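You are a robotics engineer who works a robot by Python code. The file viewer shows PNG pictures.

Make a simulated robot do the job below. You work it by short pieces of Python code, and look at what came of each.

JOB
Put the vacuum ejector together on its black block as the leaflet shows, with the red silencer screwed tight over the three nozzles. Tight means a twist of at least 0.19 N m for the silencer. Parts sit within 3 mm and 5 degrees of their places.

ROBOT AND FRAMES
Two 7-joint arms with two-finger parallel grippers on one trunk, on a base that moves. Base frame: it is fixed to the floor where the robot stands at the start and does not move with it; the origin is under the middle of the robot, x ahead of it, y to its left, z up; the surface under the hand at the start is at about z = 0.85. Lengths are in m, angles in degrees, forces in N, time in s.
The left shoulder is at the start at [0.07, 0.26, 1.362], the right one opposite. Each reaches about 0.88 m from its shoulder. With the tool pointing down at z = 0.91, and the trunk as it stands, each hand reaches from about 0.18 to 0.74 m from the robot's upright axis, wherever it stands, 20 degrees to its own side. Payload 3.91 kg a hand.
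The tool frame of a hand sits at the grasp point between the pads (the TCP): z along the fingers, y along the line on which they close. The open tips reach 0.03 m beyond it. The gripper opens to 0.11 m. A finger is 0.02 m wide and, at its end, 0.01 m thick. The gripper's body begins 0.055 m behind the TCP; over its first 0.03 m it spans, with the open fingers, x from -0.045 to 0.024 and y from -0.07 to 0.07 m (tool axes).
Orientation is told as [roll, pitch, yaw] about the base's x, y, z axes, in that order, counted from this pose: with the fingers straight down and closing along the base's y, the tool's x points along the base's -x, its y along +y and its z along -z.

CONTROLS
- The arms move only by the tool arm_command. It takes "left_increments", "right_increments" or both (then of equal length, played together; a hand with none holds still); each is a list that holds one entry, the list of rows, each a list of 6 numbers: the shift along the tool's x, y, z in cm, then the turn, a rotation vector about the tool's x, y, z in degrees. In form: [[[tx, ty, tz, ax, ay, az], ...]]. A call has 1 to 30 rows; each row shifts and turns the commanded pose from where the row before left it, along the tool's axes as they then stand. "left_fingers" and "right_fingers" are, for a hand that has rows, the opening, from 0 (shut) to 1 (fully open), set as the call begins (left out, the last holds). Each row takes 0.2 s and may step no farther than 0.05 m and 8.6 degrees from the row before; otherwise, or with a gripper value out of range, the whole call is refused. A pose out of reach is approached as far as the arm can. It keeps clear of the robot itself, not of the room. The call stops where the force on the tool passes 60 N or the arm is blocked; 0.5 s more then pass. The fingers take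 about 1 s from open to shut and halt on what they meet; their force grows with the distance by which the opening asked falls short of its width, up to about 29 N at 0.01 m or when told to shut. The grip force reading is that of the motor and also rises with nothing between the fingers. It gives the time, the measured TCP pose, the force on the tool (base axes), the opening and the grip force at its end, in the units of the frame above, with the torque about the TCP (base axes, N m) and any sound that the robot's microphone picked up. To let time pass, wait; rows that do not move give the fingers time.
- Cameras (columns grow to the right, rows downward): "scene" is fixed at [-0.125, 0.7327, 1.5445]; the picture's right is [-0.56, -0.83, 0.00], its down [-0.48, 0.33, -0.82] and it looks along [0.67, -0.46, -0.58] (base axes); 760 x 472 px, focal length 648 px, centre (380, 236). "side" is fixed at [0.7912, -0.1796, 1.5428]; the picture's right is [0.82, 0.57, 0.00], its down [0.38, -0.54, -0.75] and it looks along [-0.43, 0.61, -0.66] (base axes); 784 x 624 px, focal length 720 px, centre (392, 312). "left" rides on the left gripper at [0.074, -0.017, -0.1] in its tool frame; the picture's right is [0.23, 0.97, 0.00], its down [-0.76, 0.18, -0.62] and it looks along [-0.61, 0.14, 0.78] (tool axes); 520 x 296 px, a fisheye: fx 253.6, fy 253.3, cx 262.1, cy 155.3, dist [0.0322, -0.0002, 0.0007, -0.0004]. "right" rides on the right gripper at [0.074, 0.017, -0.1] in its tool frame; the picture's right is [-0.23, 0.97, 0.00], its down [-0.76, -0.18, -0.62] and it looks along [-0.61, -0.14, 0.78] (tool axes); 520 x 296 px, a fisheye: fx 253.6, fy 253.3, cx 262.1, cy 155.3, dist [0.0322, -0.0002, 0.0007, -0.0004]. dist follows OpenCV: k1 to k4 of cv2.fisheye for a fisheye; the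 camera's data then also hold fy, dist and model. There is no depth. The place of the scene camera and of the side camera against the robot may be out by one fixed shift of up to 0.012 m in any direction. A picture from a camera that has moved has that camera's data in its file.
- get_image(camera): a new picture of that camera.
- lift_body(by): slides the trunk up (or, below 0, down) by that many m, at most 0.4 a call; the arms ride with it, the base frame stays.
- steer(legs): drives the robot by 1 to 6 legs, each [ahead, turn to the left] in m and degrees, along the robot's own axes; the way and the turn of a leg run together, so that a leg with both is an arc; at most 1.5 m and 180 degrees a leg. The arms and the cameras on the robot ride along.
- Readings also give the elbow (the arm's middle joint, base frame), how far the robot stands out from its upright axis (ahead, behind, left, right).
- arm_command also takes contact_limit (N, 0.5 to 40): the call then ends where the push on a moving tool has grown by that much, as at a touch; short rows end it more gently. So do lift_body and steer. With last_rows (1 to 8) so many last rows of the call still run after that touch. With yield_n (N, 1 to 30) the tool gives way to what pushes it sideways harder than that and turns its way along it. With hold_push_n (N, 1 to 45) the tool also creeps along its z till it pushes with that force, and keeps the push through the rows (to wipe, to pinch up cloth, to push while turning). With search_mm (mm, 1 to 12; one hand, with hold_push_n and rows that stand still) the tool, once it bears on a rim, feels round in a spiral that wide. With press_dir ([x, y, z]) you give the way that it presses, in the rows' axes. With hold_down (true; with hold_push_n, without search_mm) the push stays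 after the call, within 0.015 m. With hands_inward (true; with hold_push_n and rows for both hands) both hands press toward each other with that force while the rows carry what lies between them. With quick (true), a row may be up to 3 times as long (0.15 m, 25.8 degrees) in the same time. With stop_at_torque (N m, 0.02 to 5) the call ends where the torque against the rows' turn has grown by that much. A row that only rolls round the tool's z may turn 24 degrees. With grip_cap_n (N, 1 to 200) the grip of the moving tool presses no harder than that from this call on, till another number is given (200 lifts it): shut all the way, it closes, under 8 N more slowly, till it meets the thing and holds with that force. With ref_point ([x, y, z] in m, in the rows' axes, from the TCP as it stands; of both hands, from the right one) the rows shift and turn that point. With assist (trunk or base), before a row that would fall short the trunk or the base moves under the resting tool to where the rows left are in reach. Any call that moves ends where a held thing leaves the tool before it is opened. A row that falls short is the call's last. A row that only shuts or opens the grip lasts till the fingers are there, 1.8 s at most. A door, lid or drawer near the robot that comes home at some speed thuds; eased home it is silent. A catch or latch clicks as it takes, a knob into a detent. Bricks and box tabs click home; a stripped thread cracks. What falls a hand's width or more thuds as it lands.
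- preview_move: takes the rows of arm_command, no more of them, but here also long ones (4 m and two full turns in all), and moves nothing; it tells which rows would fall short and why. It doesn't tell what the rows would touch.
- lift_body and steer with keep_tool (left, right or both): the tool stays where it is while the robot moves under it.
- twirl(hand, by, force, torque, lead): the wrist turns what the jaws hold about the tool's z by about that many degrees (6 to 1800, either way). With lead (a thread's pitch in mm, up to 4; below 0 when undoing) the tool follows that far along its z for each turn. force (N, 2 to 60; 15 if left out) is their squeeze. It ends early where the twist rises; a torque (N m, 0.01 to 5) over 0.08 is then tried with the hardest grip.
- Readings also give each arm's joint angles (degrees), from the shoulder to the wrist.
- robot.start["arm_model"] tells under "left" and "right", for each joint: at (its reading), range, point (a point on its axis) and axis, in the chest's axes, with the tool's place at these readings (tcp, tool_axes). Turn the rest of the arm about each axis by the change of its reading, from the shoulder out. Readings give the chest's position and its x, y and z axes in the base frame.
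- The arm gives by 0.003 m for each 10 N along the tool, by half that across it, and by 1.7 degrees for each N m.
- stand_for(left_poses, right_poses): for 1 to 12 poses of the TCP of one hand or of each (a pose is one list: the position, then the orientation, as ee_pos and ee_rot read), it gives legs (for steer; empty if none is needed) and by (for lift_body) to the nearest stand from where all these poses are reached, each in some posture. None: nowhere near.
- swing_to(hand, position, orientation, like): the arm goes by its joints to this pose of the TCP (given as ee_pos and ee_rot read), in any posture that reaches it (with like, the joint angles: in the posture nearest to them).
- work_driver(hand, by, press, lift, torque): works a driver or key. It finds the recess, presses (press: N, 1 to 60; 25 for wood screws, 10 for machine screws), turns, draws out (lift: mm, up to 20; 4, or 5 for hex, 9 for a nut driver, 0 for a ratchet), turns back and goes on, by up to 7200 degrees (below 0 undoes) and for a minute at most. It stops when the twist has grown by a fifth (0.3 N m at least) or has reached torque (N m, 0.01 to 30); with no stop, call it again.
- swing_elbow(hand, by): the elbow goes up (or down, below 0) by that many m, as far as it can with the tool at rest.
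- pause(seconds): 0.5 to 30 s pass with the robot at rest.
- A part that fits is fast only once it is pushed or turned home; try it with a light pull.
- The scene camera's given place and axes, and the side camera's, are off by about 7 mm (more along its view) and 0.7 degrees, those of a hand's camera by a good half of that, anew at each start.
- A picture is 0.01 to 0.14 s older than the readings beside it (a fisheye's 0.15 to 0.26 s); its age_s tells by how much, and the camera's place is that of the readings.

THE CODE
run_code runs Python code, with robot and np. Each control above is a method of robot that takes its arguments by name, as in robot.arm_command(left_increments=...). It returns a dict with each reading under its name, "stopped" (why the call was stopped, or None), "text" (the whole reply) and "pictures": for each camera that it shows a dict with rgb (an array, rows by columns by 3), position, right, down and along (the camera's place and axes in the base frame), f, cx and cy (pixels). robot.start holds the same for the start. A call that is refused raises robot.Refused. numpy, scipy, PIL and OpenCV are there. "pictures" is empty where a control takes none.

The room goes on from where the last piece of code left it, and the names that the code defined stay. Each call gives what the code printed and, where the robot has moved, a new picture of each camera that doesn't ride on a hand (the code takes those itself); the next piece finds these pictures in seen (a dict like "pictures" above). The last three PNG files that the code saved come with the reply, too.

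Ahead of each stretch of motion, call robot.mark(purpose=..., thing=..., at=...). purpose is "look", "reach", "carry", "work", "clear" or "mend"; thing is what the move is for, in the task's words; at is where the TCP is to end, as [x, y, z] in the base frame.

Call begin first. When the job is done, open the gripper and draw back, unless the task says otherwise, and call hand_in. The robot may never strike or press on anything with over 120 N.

Request:
begin()

```text
The code runs in /workdir/runs/start0.
t: 0.0
left_ee_pos: [0.3901, 0.4983, 1.1941]
left_ee_rot: [0.0, 0.1, 0.1]
left_ft_force: [0.2, -0.9, -0.2]
left_moment: [-0.03, -0.01, -0.04]
left_finger_gap: 0.1099
left_grasp_force: 0.1
left_joint angles: [-21.6, 123.4, 10.6, 119.0, -62.1, 20.0, 133.5]
left_elbow: [0.1777, 0.5739, 1.5486]
right_ee_pos: [0.3123, 0.0485, 1.1869]
right_ee_rot: [0.0, 0.1, 0.0]
right_ft_force: [0.3, -0.6, 0.1]
right_moment: [-0.02, 0.02, -0.04]
right_finger_gap: 0.1099
right_grasp_force: 0.1
right_joint angles: [117.3, -10.0, -95.5, 120.3, -67.1, 17.9, -137.4]
right_elbow: [0.3998, -0.1632, 1.53]
trunk travel left (down, up): [-0.872, 0.068]
robot x, y, heading: [0.0011, 0.0002, -0.0]
stands out: [0.481, 0.284, 0.657, 0.326]
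chest position: [0.0001, 0.0009, 1.3625]
chest axes: [[1.0, 0.0, -0.0001], [0.0, 1.0, -0.0003], [0.0001, 0.0003, 1.0]]
at 0 s; pictures: scene, side
```

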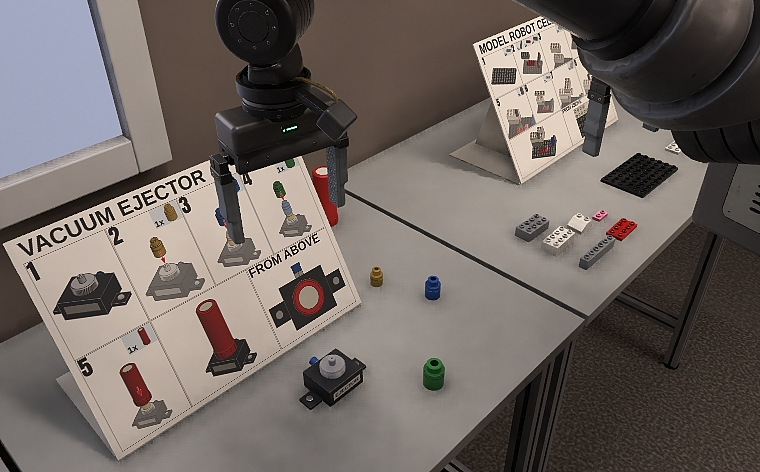

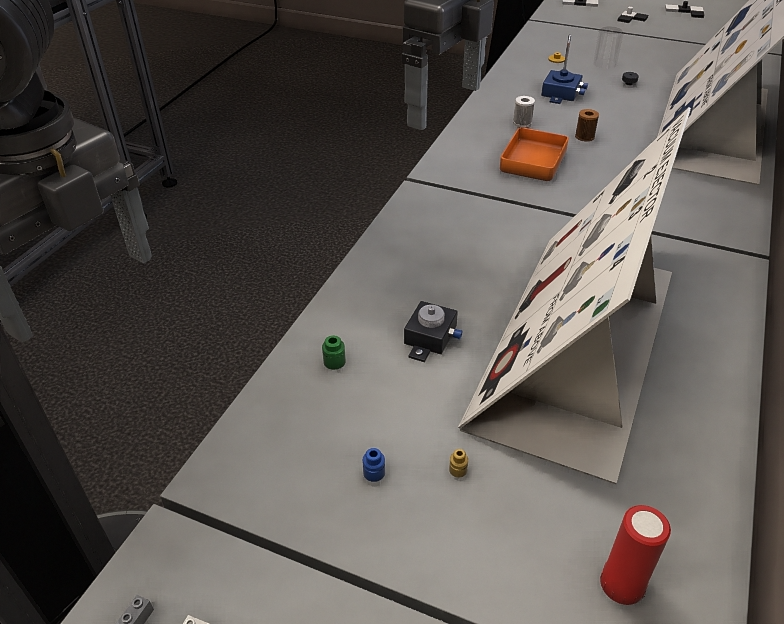

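```python
from PIL import Image
import cv2, json
print(robot.start.keys())
print(robot.start["arm_model"])
P={}
for c in ["scene","side","left","right"]:
    r=robot.get_image(camera=c)
    P[c]=r["pictures"][c]
    print(c,{k:v for k,v in P[c].items() if k!='rgb'})
def crop(p,x0,y0,x1,y1,s,name):
    a=p['rgb'] if isinstance(p,dict) else p
    im=Image.fromarray(np.asarray(a).astype(np.uint8)).crop((x0,y0,x1,y1)).resize((int((x1-x0)*s),int((y1-y0)*s)),Image.BICUBIC)
    im.save(name)
crop(P['scene'],0,140,380,472,3.5,'a.png')
crop(P['left'],0,0,520,296,2.5,'b.png')
crop(P['right'],0,0,520,296,2.5,'c.png')
```

```text
dict_keys(['stopped', 'text', 't', 'left_ee_pos', 'left_ee_rot', 'left_ft_force', 'left_moment', 'left_finger_gap', 'left_grasp_force', 'left_joint angles', 'left_elbow', 'right_ee_pos', 'right_ee_rot', 'right_ft_force', 'right_moment', 'right_finger_gap', 'right_grasp_force', 'right_joint angles', 'right_elbow', 'trunk travel left (down, up)', 'robot x, y, heading', 'stands out', 'chest position', 'chest axes', 'pictures', 'arm_model'])
{'left': {'at': [-21.62, 123.37, 10.63, 118.95, -62.14, 19.97, 133.52], 'range': [[-66.0, 170.0], [-23.0, 147.0], [-147.0, 147.0], [2.0, 144.0], [-84.0, 84.0], [-115.0, 115.0], [-172.0, 172.0]], 'point': [[0.0698, 0.1874, 0.0001], [0.0698, 0.2598, 0.0002], [0.0928, 0.3546, 0.0582], [0.1766, 0.5726, 0.187], [0.371, 0.4793, 0.0957], [0.3892, 0.4985, 0.0228], [0.3892, 0.4986, -0.0322]], 'axis': [[0.0, -1.0, -0.0003], [0.9297, 0.0001, -0.3683], [-0.2026, -0.835, -0.5117], [-0.1308, 0.5409, -0.8309], [-0.6471, -0.6815, -0.3418], [-0.7252, 0.6885, 0.0], [-0.0003, -0.0002, 1.0]], 'slides': [False, False, False, False, False, False, False], 'tcp': [0.3893, 0.4986, -0.1672], 'tool_axes': [[-1.0, 0.0, -0.0003], [0.0, 1.0, 0.0002], [0.0003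, 0.0002, -1.0]]}, 'right': {'at': [117.25, -10.0, -95.49, 120.3, -67.11, 17.86, -137.36], 'range': [[-66.0, 170.0], [-23.0, 147.0], [-147.0, 147.0], [2.0, 144.0], [-84.0, 84.0], [-115.0, 115.0], [-172.0, 172.0]], 'point': [[0.0698, -0.1882, 0.0], [0.0698, -0.2605, 0.0], [0.1692, -0.2408, 0.0512], [0.3977, -0.1644, 0.1656], [0.2949, 0.0317, 0.0895], [0.3123, 0.0478, 0.0157], [0.3123, 0.0479, -0.0393]], 'axis': [[0.0, -1.0, -0.0003], [0.458, 0.0002, -0.8889], [0.8754, 0.1736, 0.4511], [-0.4707, 0.0939, 0.8773], [0.7004, 0.6444, 0.3068], [-0.6774, 0.7356, 0.0012], [-0.0008, 0.0009, -1.0]], 'slides': [False, False, False, False, False, False, False], 'tcp': [0.3121, 0.048, -0.1743], 'tool_axes': [[-1.0, -0.0001, 0.0008], [-0.0001, 1.0, 0.0009], [-0.0008, 0.0009, -1.0]]}}
scene {'position': array([-0.125 ,  0.7327,  1.5445]), 'right': array([-0.5645, -0.8254,  0.    ]), 'down': array([-0.4776,  0.3266, -0.8156]), 'along': array([ 0.6732, -0.4604, -0.5786]), 'f': 648.4, 'cx': 380.0, 'cy': 236.0, 'age_s': 0.095}
side {'position': array([ 0.7912, -0.1796,  1.5428]), 'right': array([0.8197, 0.5727, 0.    ]), 'down': array([ 0.3797, -0.5434, -0.7487]), 'along': array([-0.4288,  0.6137, -0.663 ]), 'f': 720.5, 'cx': 392.0, 'cy': 312.0, 'age_s': 0.087}
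left {'position': array([0.3163, 0.482 , 1.2939]), 'right': array([-2.280e-01,  9.736e-01,  6.000e-04]), 'down': array([0.761 , 0.1778, 0.6238]), 'along': array([ 0.6073,  0.1427, -0.7815]), 'f': 253.6, 'cx': 262.1, 'cy': 155.3, 'fy': 253.3, 'dist': array([ 0.0322, -0.0002,  0.0007, -0.0004]), 'model': 'fisheye', 'age_s': 0.224}
right {'position': array([0.2389, 0.064 , 1.2886]), 'right': array([2.280e-01, 9.737e-01, 2.000e-04]), 'down': array([ 0.7618, -0.1786,  0.6227]), 'along': array([ 0.6063, -0.1419, -0.7825]), 'f': 253.6, 'cx': 262.1, 'cy': 155.3, 'fy': 253.3, 'dist': array([ 0.0322, -0.0002,  0.0007, -0.0004]), 'model': 'fisheye', 'age_s': 0.201}
at 0 s; pictures: a.png, b.png, c.png
```

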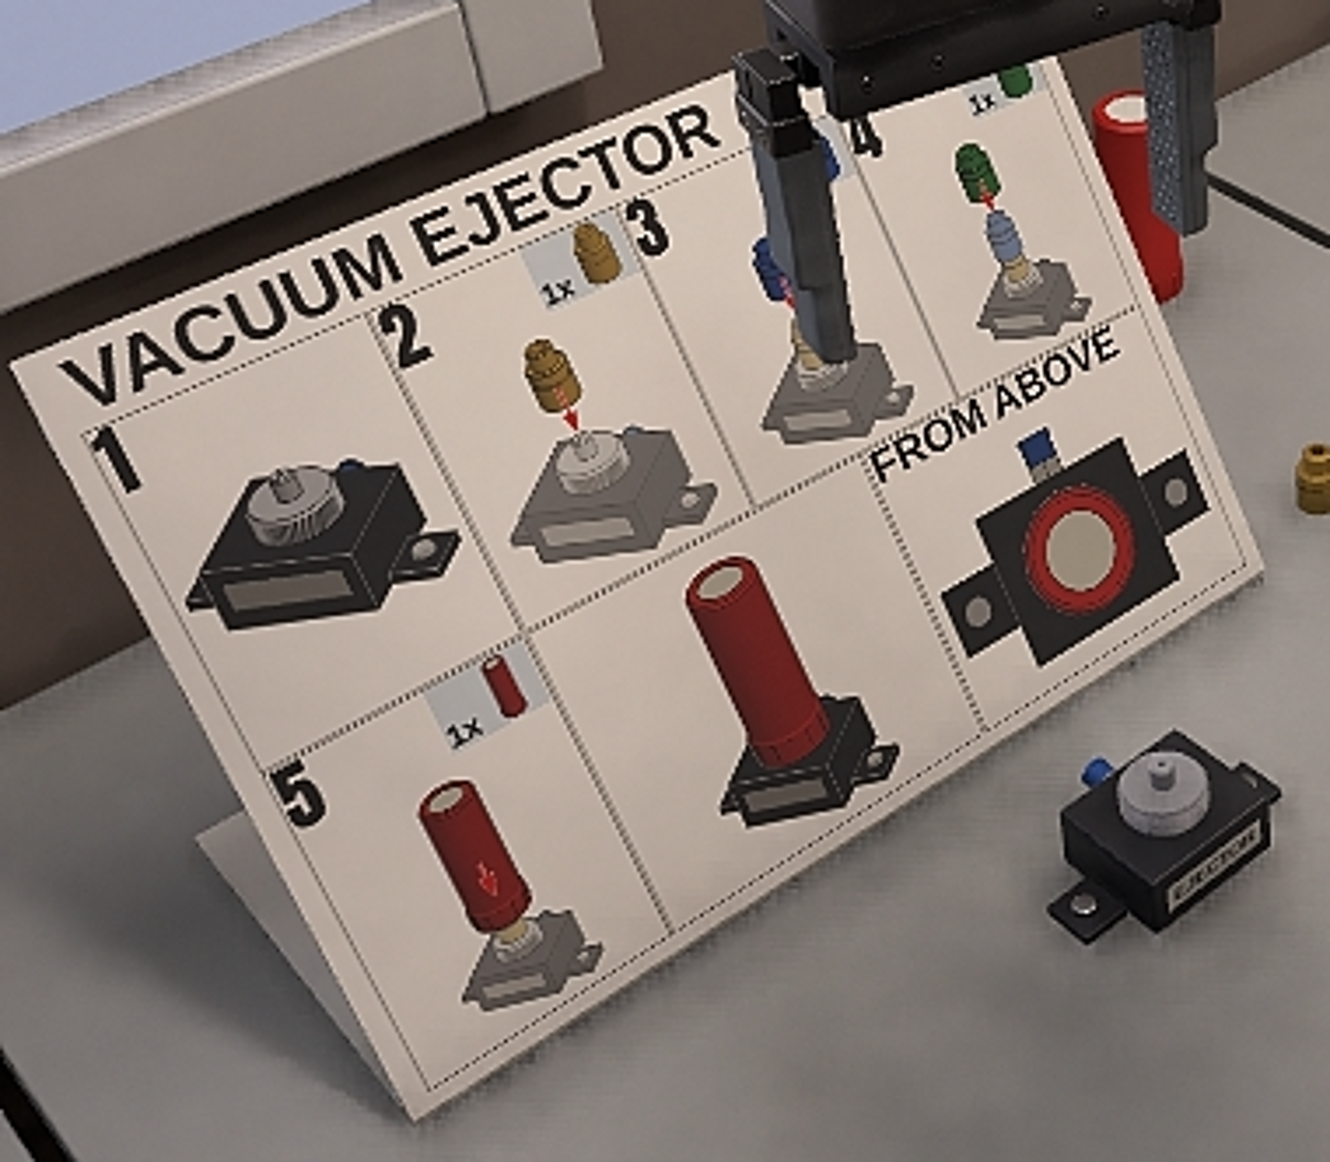

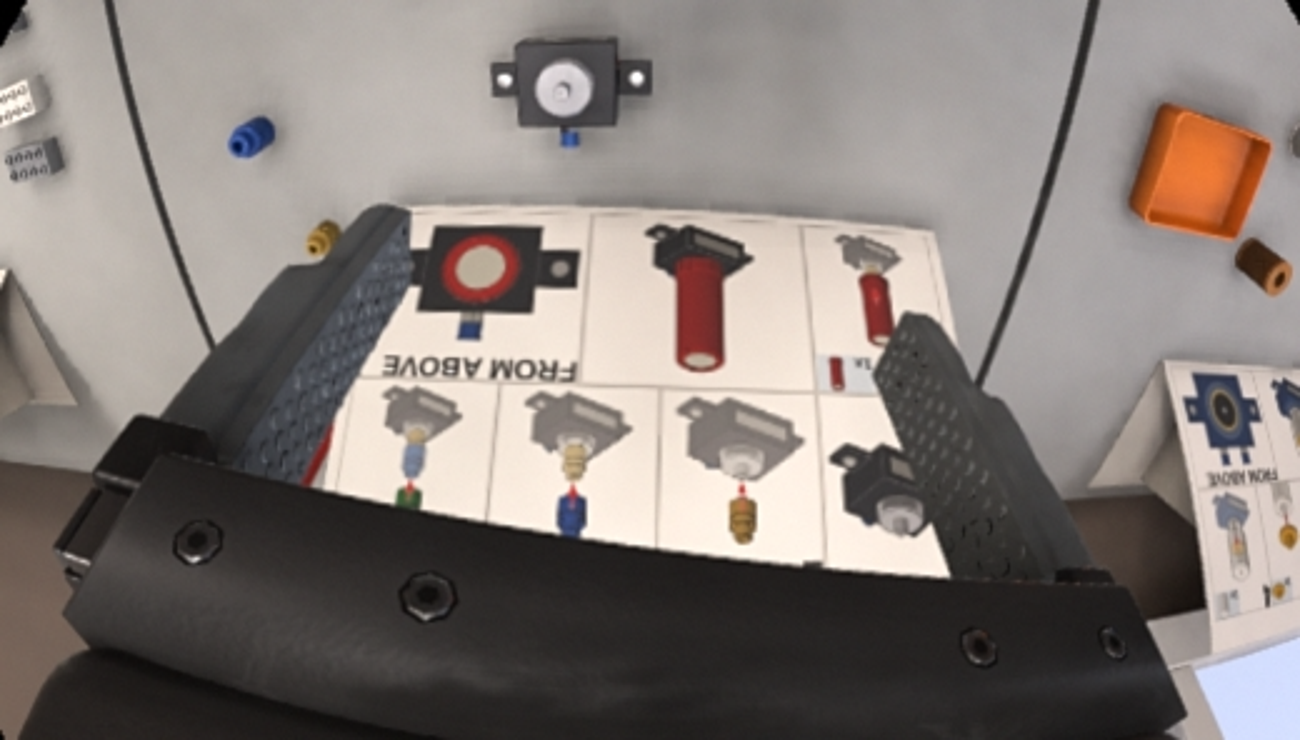

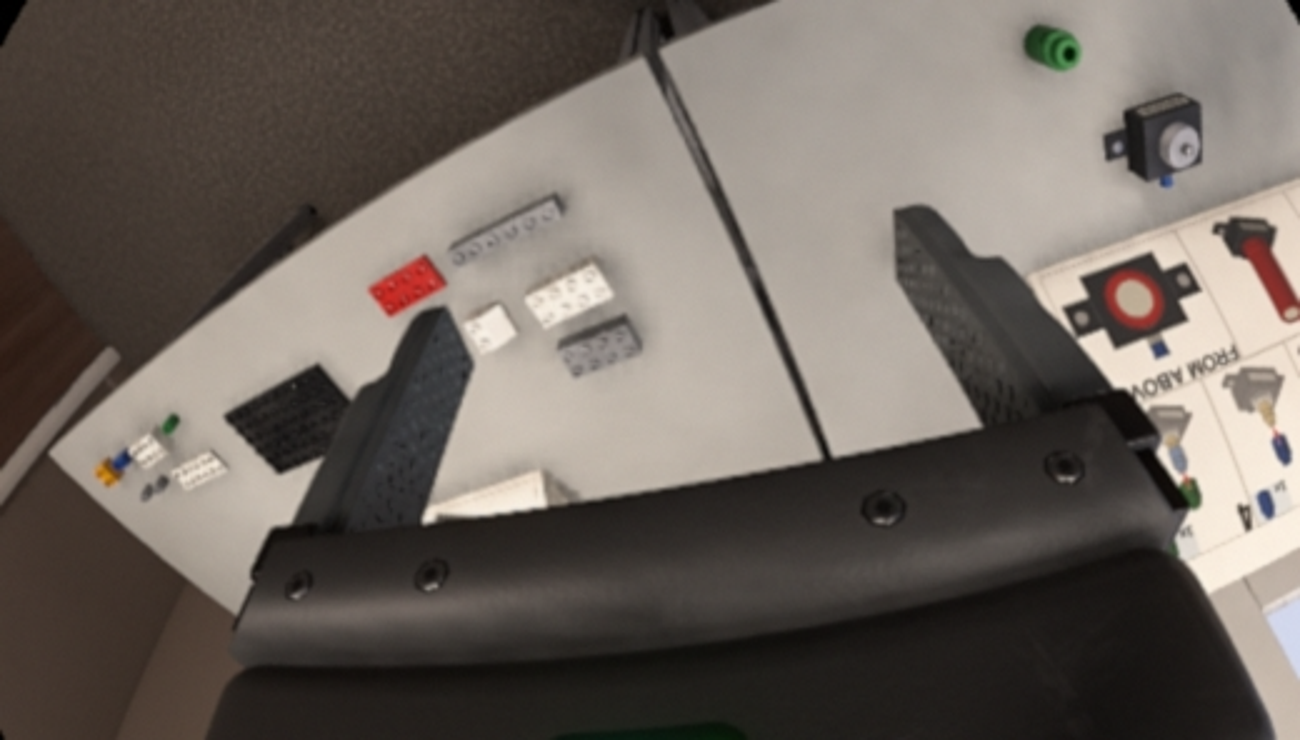

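```python
def avg(c,n=6):
    ps=[robot.get_image(camera=c)["pictures"][c] for _ in range(n)]
    p=dict(ps[-1]); p['rgb']=np.mean([q['rgb'].astype(float) for q in ps],axis=0)
    return p
for c in P: P[c]=avg(c,4)
from PIL import ImageDraw
def tiles(items,name,s=8,half=30,cols=3,grid=True):
    W=2*half*s
    rows=(len(items)+cols-1)//cols
    out=Image.new('RGB',(W*cols,W*rows))
    for i,(p,u,v) in enumerate(items):
        u=int(round(u));v=int(round(v))
        a=p['rgb'] if isinstance(p,dict) else p
        im=Image.fromarray(np.clip(a,0,255).astype(np.uint8)).crop((u-half,v-half,u+half,v+half)).resize((W,W),Image.BICUBIC)
        d=ImageDraw.Draw(im)
        if grid:
            for k in range(u-half,u+half):
                if k%10==0:
                    x=(k-(u-half))*s
                    d.line([(x,0),(x,8)],fill=(255,255,0)); d.text((x+2,8),str(k),fill=(255,255,0))
            for k in range(v-half,v+half):
                if k%10==0:
                    y=(k-(v-half))*s
                    d.line([(0,y),(8,y)],fill=(255,255,0)); d.text((10,y),str(k),fill=(255,255,0))
        out.paste(im,((i%cols)*W,(i//cols)*W))
    out.save(name)
tiles([(P['side'],458,462),(P['side'],374,464),(P['side'],334,352),(P['scene'],376,277),(P['scene'],433,288),(P['scene'],433,374)],'a.png',s=8,half=28)
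tiles([(P['side'],432,330),(P['scene'],332,378)],'b.png',s=8,half=42,cols=2)
tiles([(P['side'],636,554),(P['scene'],325,195)],'c.png',s=6,half=58,cols=2)
```

```text
at 0 s; pictures: a.png, b.png, c.png
```

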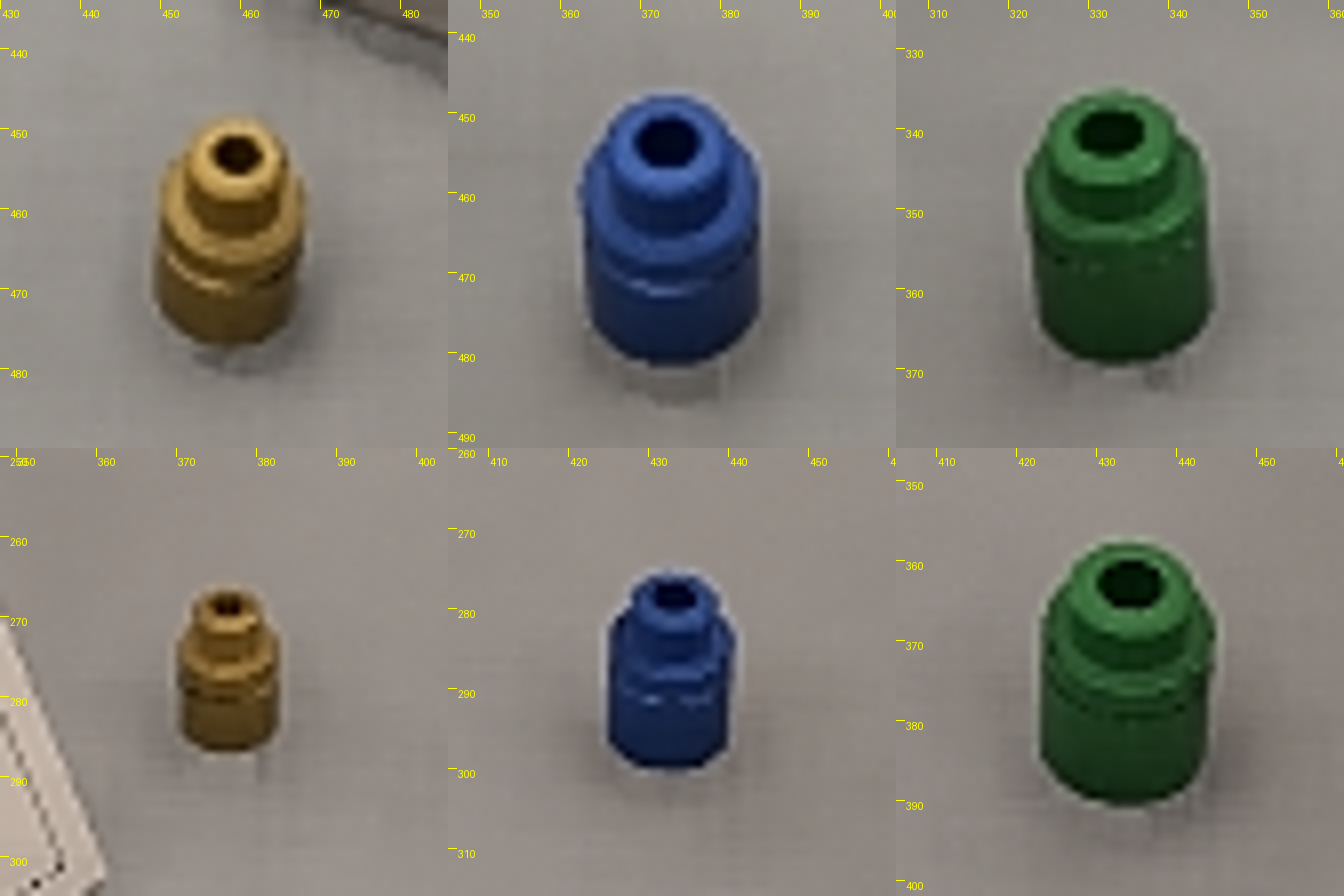

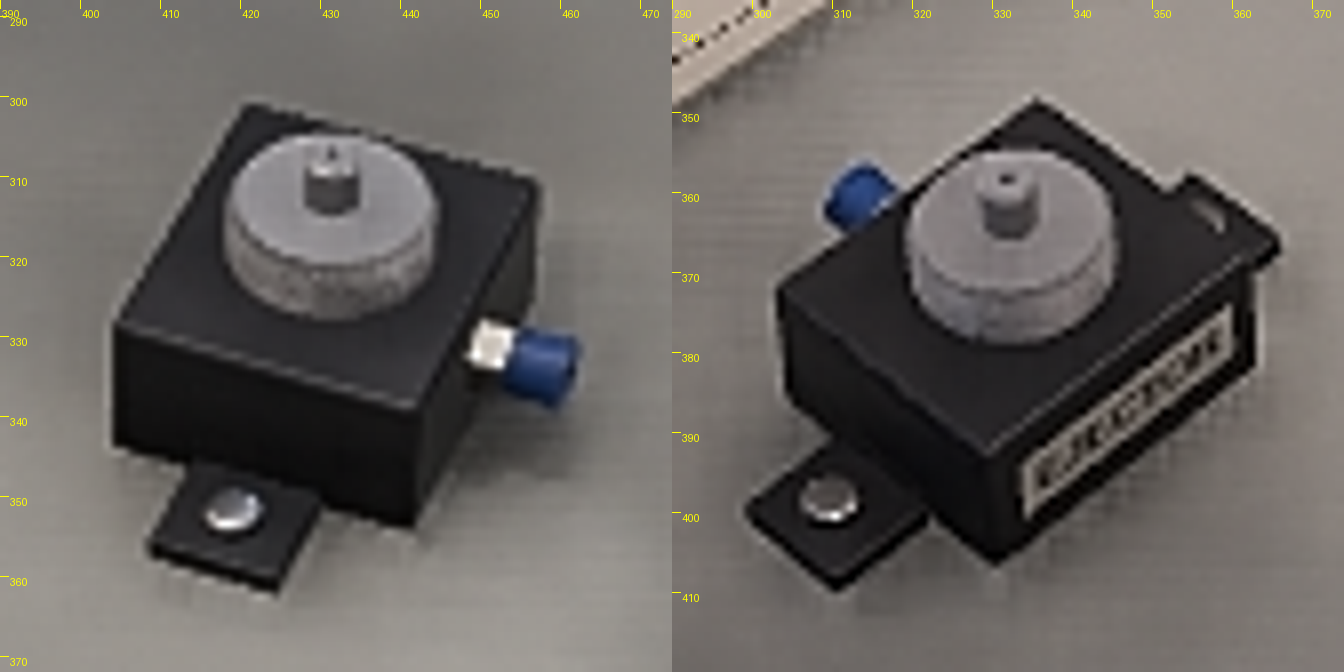

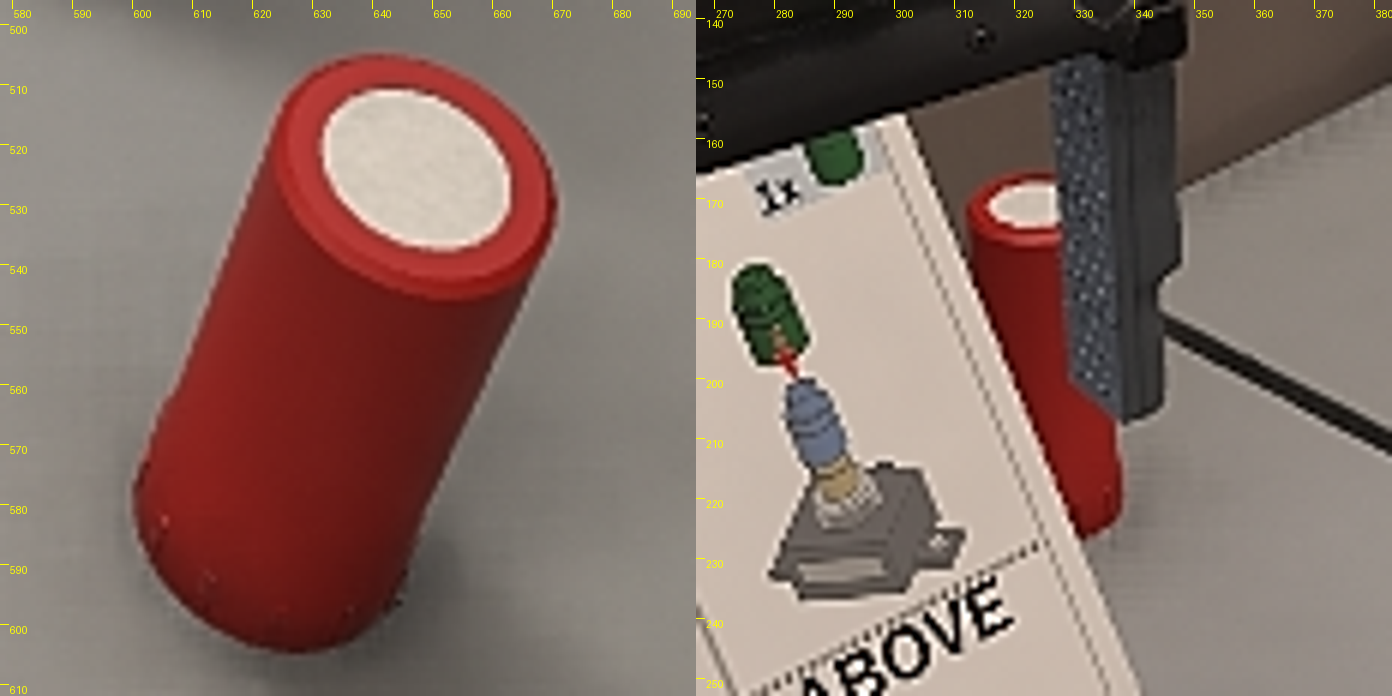

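```python
def ray(p,u,v):
    # u,v in edge convention
    if p.get('model')=='fisheye':
        x=(u-0.5-p['cx'])/p['f']; y=(v-0.5-p['cy'])/p['fy']
        td=np.hypot(x,y); th=td; k=p['dist']
        for _ in range(20):
            th=td/(1+k[0]*th**2+k[1]*th**4+k[2]*th**6+k[3]*th**8)
        s=np.sin(th)/td if td>1e-9 else 1
        d=np.array([x*s,y*s,np.cos(th)])
    else:
        d=np.array([(u-p['cx'])/p['f'],(v-p['cy'])/p['f'],1.]); d/=np.linalg.norm(d)
    w=d[0]*p['right']+d[1]*p['down']+d[2]*p['along']
    return np.array(p['position']), w/np.linalg.norm(w)
def proj(p,X):
    X=np.asarray(X,float)-p['position']
    x=X@p['right'];y=X@p['down'];z=X@p['along']
    if p.get('model')=='fisheye':
        r=np.hypot(x,y); th=np.arctan2(r,z);k=p['dist']
        td=th*(1+k[0]*th**2+k[1]*th**4+k[2]*th**6+k[3]*th**8)
        return np.stack([p['f']*td*x/r+p['cx']+.5,p['fy']*td*y/r+p['cy']+.5],-1)
    return np.stack([p['f']*x/z+p['cx'],p['f']*y/z+p['cy']],-1)
def tri(obs):
    A=np.zeros((3,3));b=np.zeros(3);R=[]
    for p,u,v in obs:
        o,d=ray(p,u,v);M=np.eye(3)-np.outer(d,d);A+=M;b+=M@o;R.append((o,M))
    X=np.linalg.solve(A,b)
    return X,[round(1000*np.linalg.norm(M@(X-o)),1) for o,M in R]
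def onz(p,u,v,z):
    o,d=ray(p,u,v);return o+d*(z-o[2])/d[2]
np.set_printoptions(precision=4,suppress=True)
F={'brass':{'side':(459.75,453.25),'scene':(376.4,268.6)},
'blue':{'side':(373.4,453.6),'scene':(433.5,278.4)},
'green':{'side':(332.6,340.6),'scene':(434.5,362.9)},
'spigot':{'side':(431.4,307.25),'scene':(331.75,358.4)},
'sil':{'side':(647.3,524.3),'scene':(323.5,171.2)}}
for k,f in F.items():
    print(k,tri([(P[c],*uv) for c,uv in f.items()]))
tiles([(P['left'],228,36),(P['left'],112,70),(P['right'],420,26),(P['right'],464,56)],'a.png',s=9,half=36,cols=2)
crop(P['side'],420,80,784,520,3,'b.png')
```

```text
brass (array([0.5662, 0.2702, 0.8903]), [np.float64(2.6), np.float64(2.6)])
blue (array([0.4893, 0.2125, 0.8945]), [np.float64(2.3), np.float64(2.3)])
green (array([0.3422, 0.3261, 0.8983]), [np.float64(1.7), np.float64(1.7)])
spigot (array([0.4184, 0.4418, 0.9101]), [np.float64(2.3), np.float64(2.3)])
sil (array([0.7722, 0.2449, 0.9678]), [np.float64(2.8), np.float64(2.8)])
at 0 s; pictures: a.png, b.png
```

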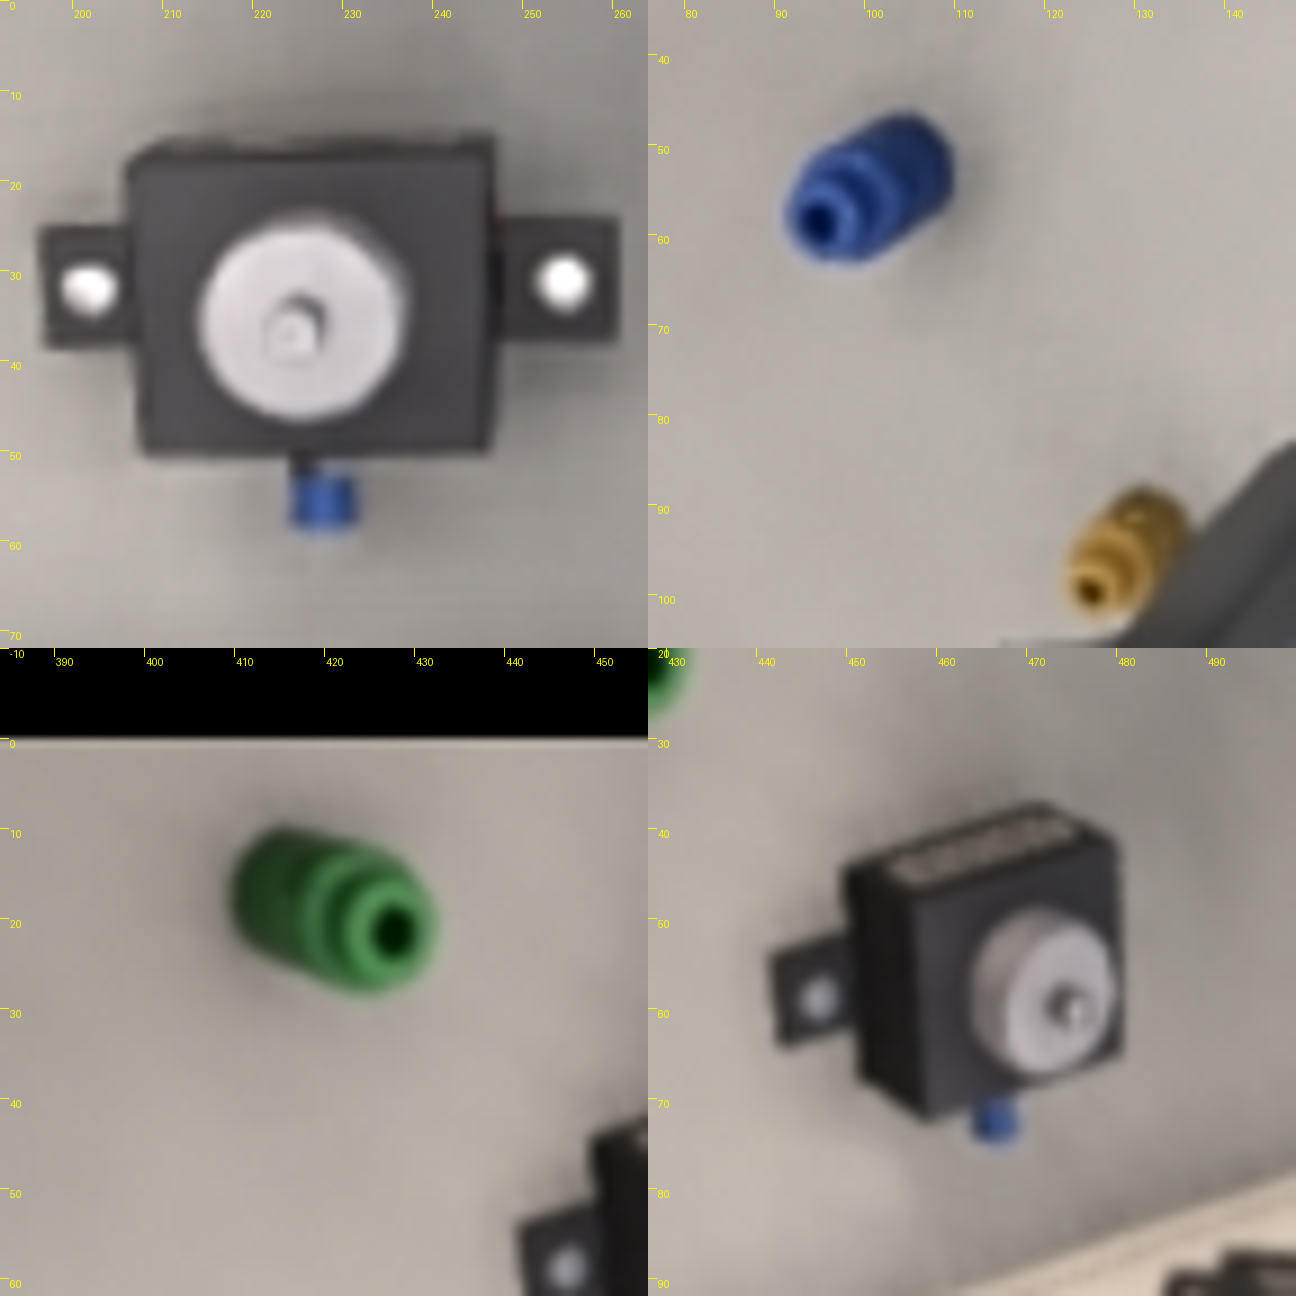

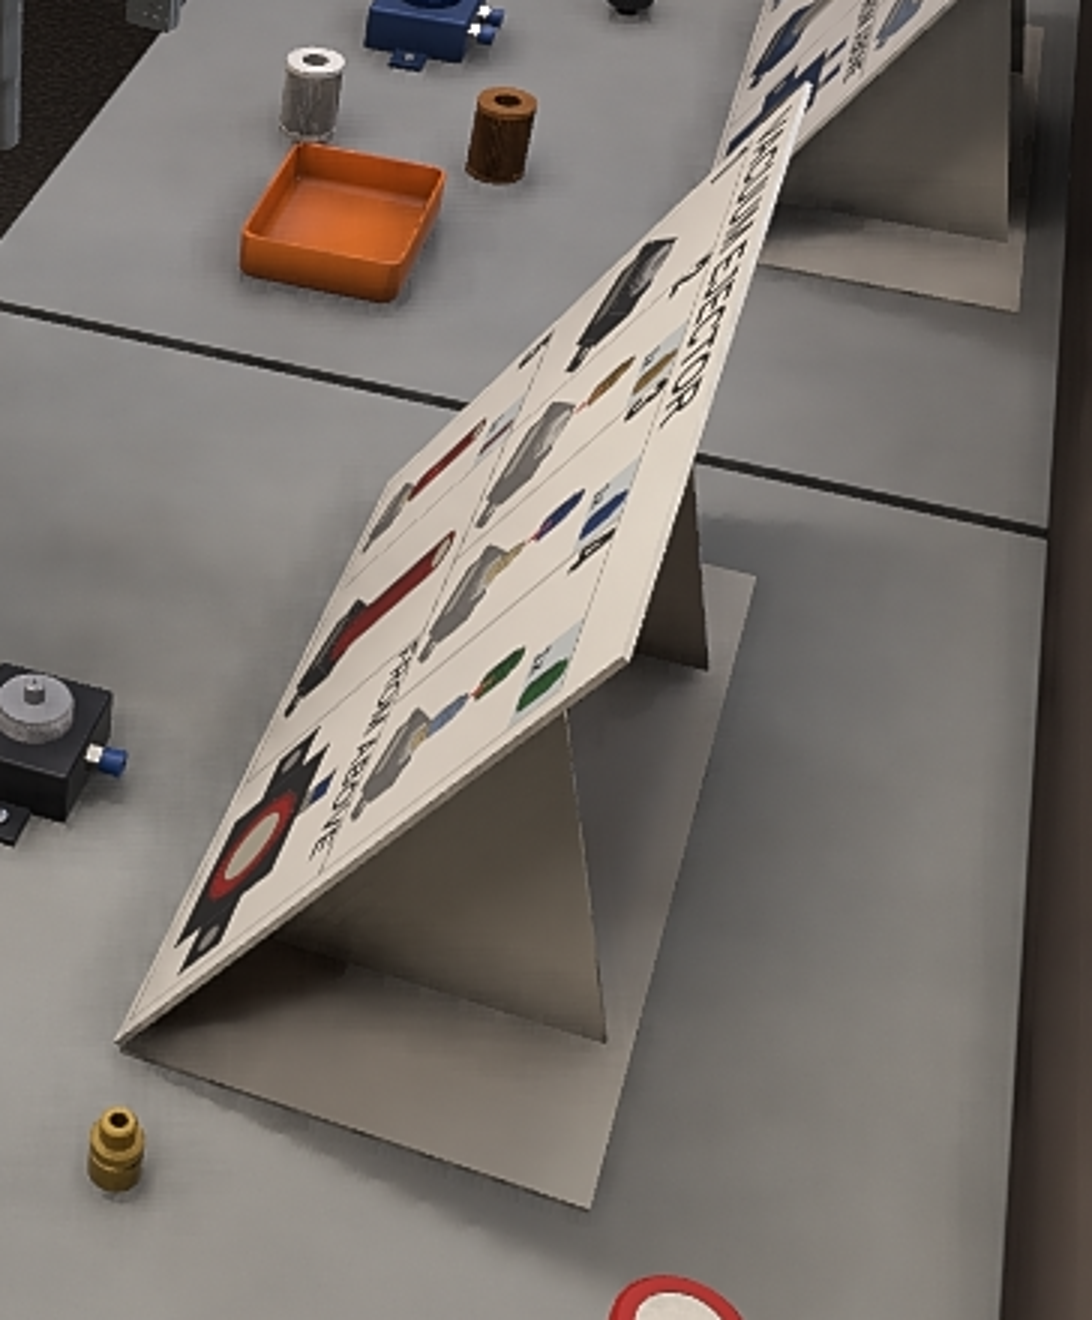

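```python
F['spigot'].update(left=(224.2,37.2),right=(475.6,60.2))
F['blue'].update(left=(94.8,58.4)); F['brass'].update(left=(125.2,99.7)); F['green'].update(right=(427.9,21.6))
F['lfBR']={'side':(459.3,427.3),'scene':(361,303)}
F['lfTL']={'side':(689.3,107.3),'scene':(2.9,242.9)}
F['lfBL']={'side':(549.3,239),'scene':(118.6,459.4)}
for k,f in F.items():
    print(k,tri([(P[c],*uv) for c,uv in f.items()]))
print(tri([(P[c],*F['spigot'][c]) for c in ['left','right']]))
print(onz(P['side'],628.7,299,tri([(P[c],*uv) for c,uv in F['lfTL'].items()])[0][2]))
from scipy.spatial.transform import Rotation as Ro
R0=np.diag([-1.,1,-1])
def Rof(rot): return Ro.from_euler('xyz',rot,degrees=True).as_matrix()@R0
S=robot.start
def tile_pts(items,name,s=8,half=30,cols=3):
    W=2*half*s
    tiles([(p,u,v) for p,u,v,_ in items],name,s,half,cols)
    out=Image.open(name); d=ImageDraw.Draw(out)
    for i,(p,u,v,pts) in enumerate(items):
        u=int(round(u));v=int(round(v))
        for q in pts:
            x=(q[0]-(u-half))*s;y=(q[1]-(v-half))*s
            if 0<=x<W and 0<=y<W:
                x+=(i%cols)*W;y+=(i//cols)*W
                d.ellipse([x-1.2,y-1.2,x+1.2,y+1.2],fill=(0,255,255))
    out.save(name)
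items=[]
for h,c,sg in [('left','side',1),('left','side',-1),('right','side',1),('right','side',-1),('left','scene',1),('left','scene',-1),('right','scene',1)]:
    R=Rof(S[h+'_ee_rot']);t=np.array(S[h+'_ee_pos'])
    pts=np.array([[x,sg*y,0.03] for x in(-.01,.01) for y in (.055,.065)])@R.T+t
    uv=proj(P[c],pts); items.append((P[c],*uv.mean(0),uv))
tile_pts(items,'a.png',s=8,half=22,cols=4)
items=[]
for h,sg in [('left',1),('left',-1),('right',1),('right',-1)]:
    R=Rof(S[h+'_ee_rot']);t=np.array(S[h+'_ee_pos'])
    pts=np.array([[x,sg*y,z] for x in(-.01,.01) for y in (.055,.065) for z in (.03,.0)])@R.T+t
    uv=proj(P[h],pts); items.append((P[h],*uv.mean(0),uv))
tile_pts(items,'b.png',s=6,half=50,cols=2)
```

```text
brass (array([0.5632, 0.2702, 0.8889]), [np.float64(5.2), np.float64(2.1), np.float64(5.3)])
blue (array([0.485 , 0.2124, 0.8936]), [np.float64(5.8), np.float64(2.5), np.float64(7.0)])
green (array([0.3376, 0.3263, 0.8956]), [np.float64(5.0), np.float64(4.5), np.float64(7.7)])
spigot (array([0.4125, 0.443 , 0.9047]), [np.float64(7.0), np.float64(7.0), np.float64(4.0), np.float64(8.5)])
sil (array([0.7722, 0.2449, 0.9678]), [np.float64(2.8), np.float64(2.8)])
lfBR (array([0.5362, 0.321 , 0.8634]), [np.float64(3.4), np.float64(3.4)])
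lfTL (array([0.6044, 0.7519, 1.1201]), [np.float64(5.2), np.float64(5.2)])
lfBL (array([0.4587, 0.7239, 0.8695]), [np.float64(5.2), np.float64(5.2)])
(array([0.4097, 0.4436, 0.8952]), [np.float64(1.0), np.float64(1.0)])
[0.6829 0.3486 1.1201]
at 0 s; pictures: a.png, b.png
```

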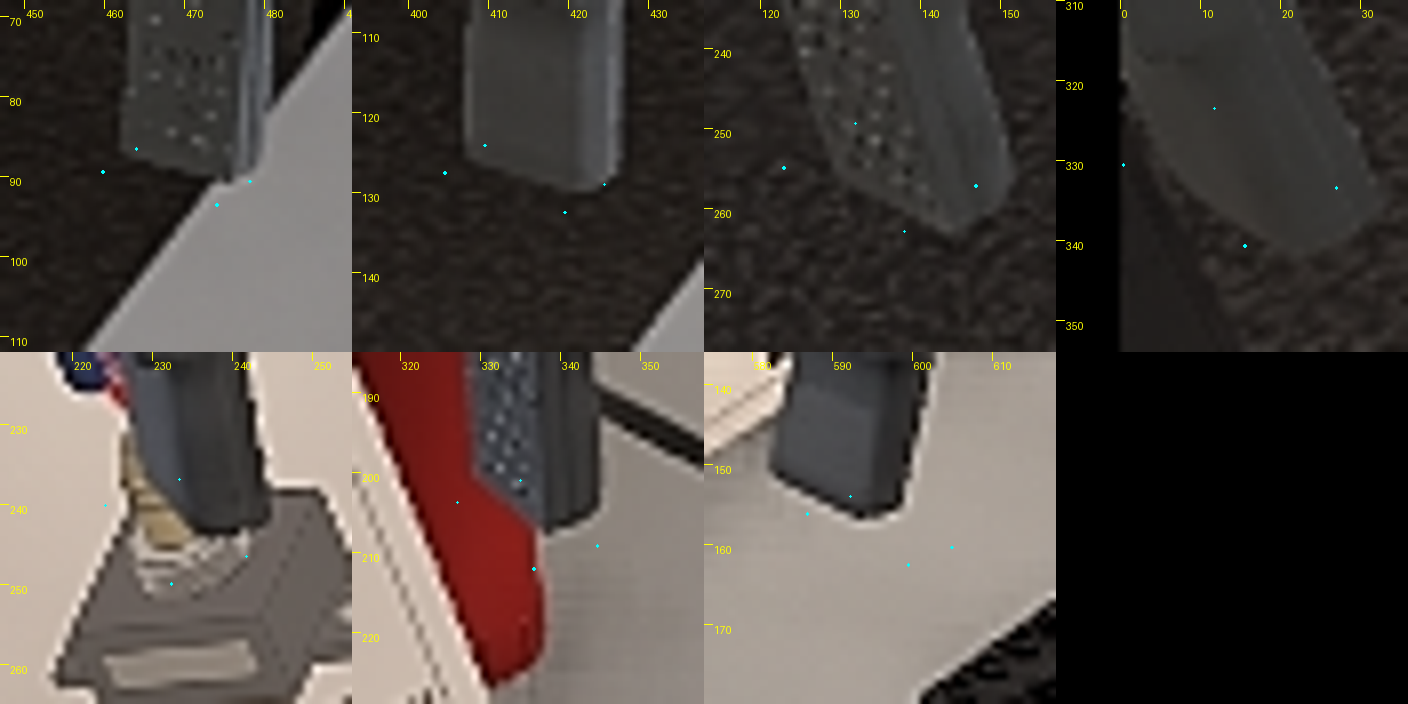

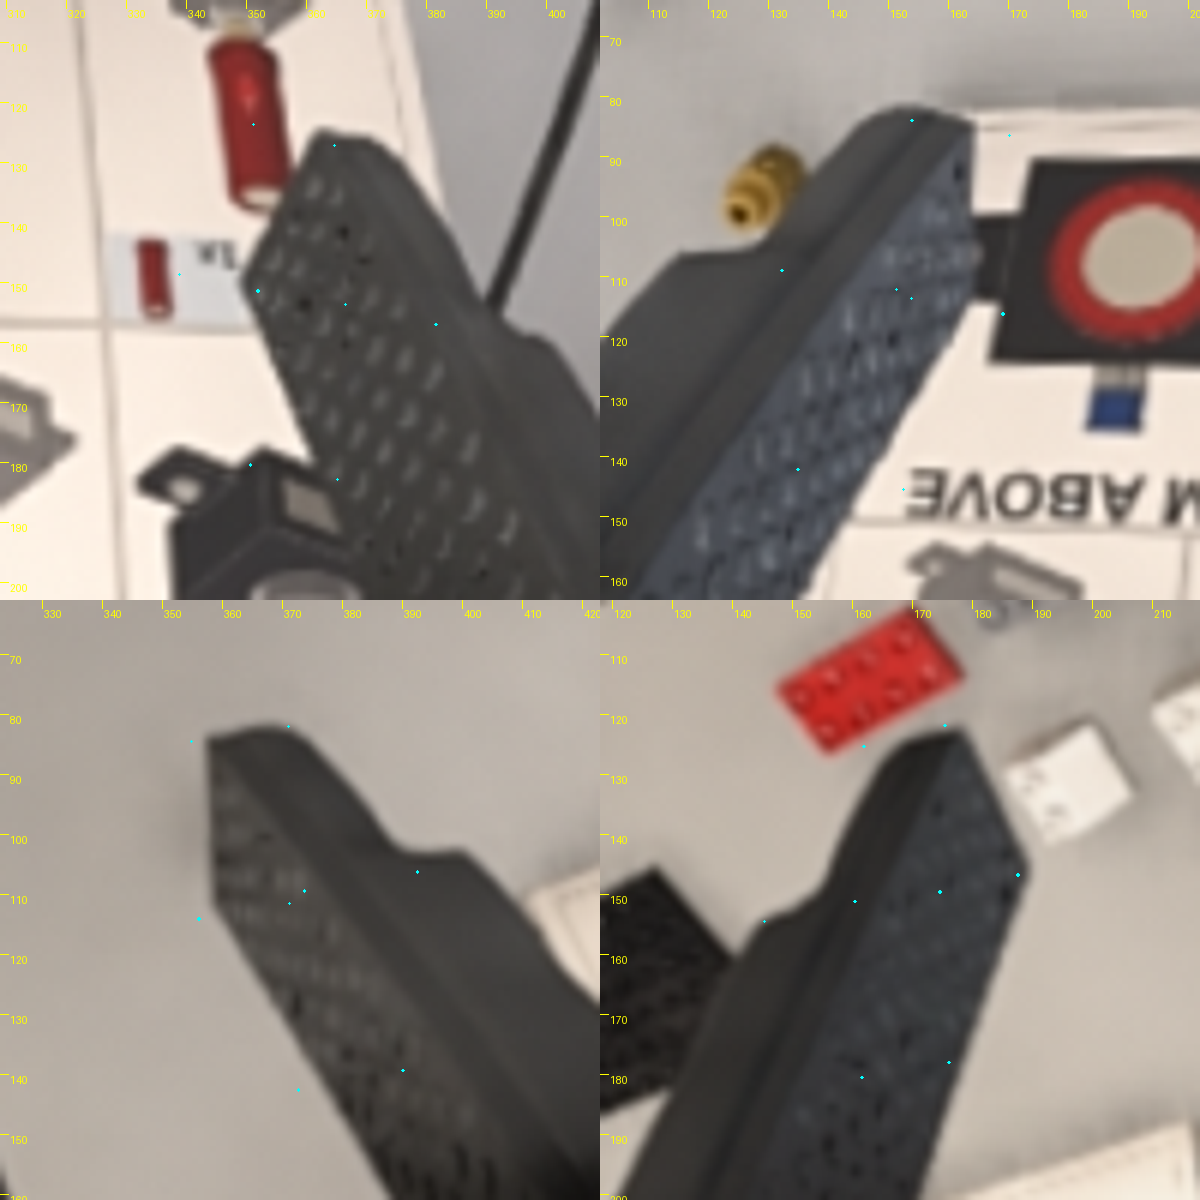

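```python
from scipy.optimize import least_squares
# frames: name -> (cam, picture dict). Corrections are in each camera's own axes.
FR={c+'0':(c,P[c]) for c in P}
OBS=[]  # (frame, point name or xyz, u, v, sigma)
for k,f in F.items():
    for c,uv in f.items(): OBS.append((c+'0',k,*uv,0.35 if not k.startswith('lf') else 1.0))
def toolpt(S,h,q): return Rof(S[h+'_ee_rot'])@np.array(q)+np.array(S[h+'_ee_pos'])
def tip(S,h,sx,sy): return ('tip',Rof(S[h+'_ee_rot']),np.array(S[h+'_ee_pos']),sx,sy*S[h+'_finger_gap']/2)
for fr,h,sx,sy,u,v,sg in [('left0','left',1,1,362,124.5,.7),('left0','left',-1,1,349.2,150.5,.7),('left0','left',1,-1,164.3,84.3,.7),('left0','left',-1,-1,164.3,113,1.5),
  ('right0','right',1,1,357.5,83.8,.7),('right0','right',-1,1,358.5,111.5,.9),('right0','right',1,-1,178.3,122,.7),('right0','right',-1,-1,189.7,145.7,.9),
  ('side0','left',1,1,462.1,87.1,.7),('side0','left',-1,1,476.5,90.9,.7),('side0','right',1,1,129.4,255.9,1),('side0','right',-1,1,144.4,263.6,1),
  ('scene0','left',-1,-1,329,200.3,.7),('scene0','left',1,-1,337.9,207.9,.7)]:
    OBS.append((fr,tip(S,h,sx,sy),u,v,sg))
OBS.append(('scene0',toolpt(S,'right',[0,.0645,.03]),587.7,154.4,1.2))
CAMS=['scene','side','left','right']
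def corr(p,x):
    q=dict(p);A=np.stack([p['right'],p['down'],p['along']],1)
    U,_,Vt=np.linalg.svd(A);A=U@Vt
    q['position']=p['position']+A@x[:3]
    A=A@Ro.from_rotvec(x[3:6]).as_matrix()
    q['right'],q['down'],q['along']=A.T
    return q
PTS={k:tri([(P[c],*uv) for c,uv in f.items()])[0] for k,f in F.items()}
CX={c:np.zeros(6) for c in CAMS}
EXTRA=[]
def BA(verbose=True):
    global TIPP
    names=sorted({o[1] for o in OBS if isinstance(o[1],str)})
    for n in names:
        if n not in PTS:
            ob=[(corr(FR[o[0]][1],CX[FR[o[0]][0]]),o[2],o[3]) for o in OBS if isinstance(o[1],str) and o[1]==n]
            PTS[n]=tri(ob)[0]
    x0=np.concatenate([CX[c] for c in CAMS]+[[.01,.03,0]]+[PTS[n] for n in names])
    def res(x):
        cx={c:x[6*i:6*i+6] for i,c in enumerate(CAMS)}
        w,L,g=x[24:27]
        pts={n:x[27+3*i:30+3*i] for i,n in enumerate(names)}
        fr={k:corr(p,cx[c]) for k,(c,p) in FR.items()}
        r=[]
        for f,n,u,v,s in OBS:
            if isinstance(n,str): X=pts[n]
            elif isinstance(n,tuple): X=n[1]@np.array([n[3]*w,n[4]+np.sign(n[4])*g,L])+n[2]
            else: X=n
            r+=list((proj(fr[f],X)-[u,v])/s)
        for c in CAMS:
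            sp,sr=(.007,.5) if c in('scene','side') else (.003,.3)
            r+=list(cx[c][:3]/sp)+list(cx[c][3:]/np.radians(sr))
        r+=[(w-.01)/.001,(L-.03)/.001,g/.0005]
        for e in EXTRA: r+=list(np.atleast_1d(e(pts)))
        return np.array(r)
    s=least_squares(res,x0,x_scale=0.001)
    x=s.x;C=np.linalg.inv(s.jac.T@s.jac);sd=np.sqrt(np.diag(C))
    for i,c in enumerate(CAMS): CX[c]=x[6*i:6*i+6]
    TIPP=x[24:27]
    for i,n in enumerate(names): PTS[n]=x[27+3*i:30+3*i]
    if verbose:
        print('cost',s.cost,len(s.fun),len(x),'tip',TIPP)
        for c in CAMS: print(c,CX[c][:3]*1000,np.degrees(CX[c][3:]))
        for i,n in enumerate(names): print(n,PTS[n],(sd[27+3*i:30+3*i]*1000).round(1))
        for i,o in enumerate(OBS):
            if np.abs(s.fun[2*i:2*i+2]).max()>2: print('  big',o[0],o[1] if isinstance(o[1],str) else 'tip',s.fun[2*i:2*i+2]*o[4])
BA()
def cam(fr): return corr(FR[fr][1],CX[FR[fr][0]])
print(onz(cam('side0'),628.7,299,PTS['lfTL'][2]))
crop(P['scene'],190,0,400,260,4,'a.png');crop(P['side'],0,0,200,350,3,'b.png')
```

```text
cost 23.886574017715773 99 51 tip [0.0096 0.0297 0.001 ]
scene [  0.4831  -0.265  -16.4591] [-0.4134 -0.0014  0.3173]
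side [-3.2719  0.4892 -0.5002] [-0.0728 -0.1555  0.6992]
left [-2.0365 -1.112  10.7559] [0.0339 0.0137 0.0905]
right [-2.7218  0.5041 -2.7467] [-0.3174  0.276   0.5902]
blue [0.4823 0.2129 0.8873] [1.1 0.9 1.5]
brass [0.5607 0.2709 0.8827] [1.2 1.  1.6]
green [0.3344 0.3284 0.8919] [0.9 0.8 1.4]
lfBL [0.4551 0.7315 0.8599] [1.8 1.9 2.5]
lfBR [0.5307 0.3225 0.8553] [1.6 1.6 2.2]
lfTL [0.6048 0.7582 1.1147] [1.5 1.9 1.8]
sil [0.7694 0.2443 0.9604] [1.5 1.5 2. ]
spigot [0.4125 0.4448 0.9026] [0.9 0.8 1.5]
[0.6797 0.3468 1.1147]
at 0 s; pictures: a.png, b.png
```

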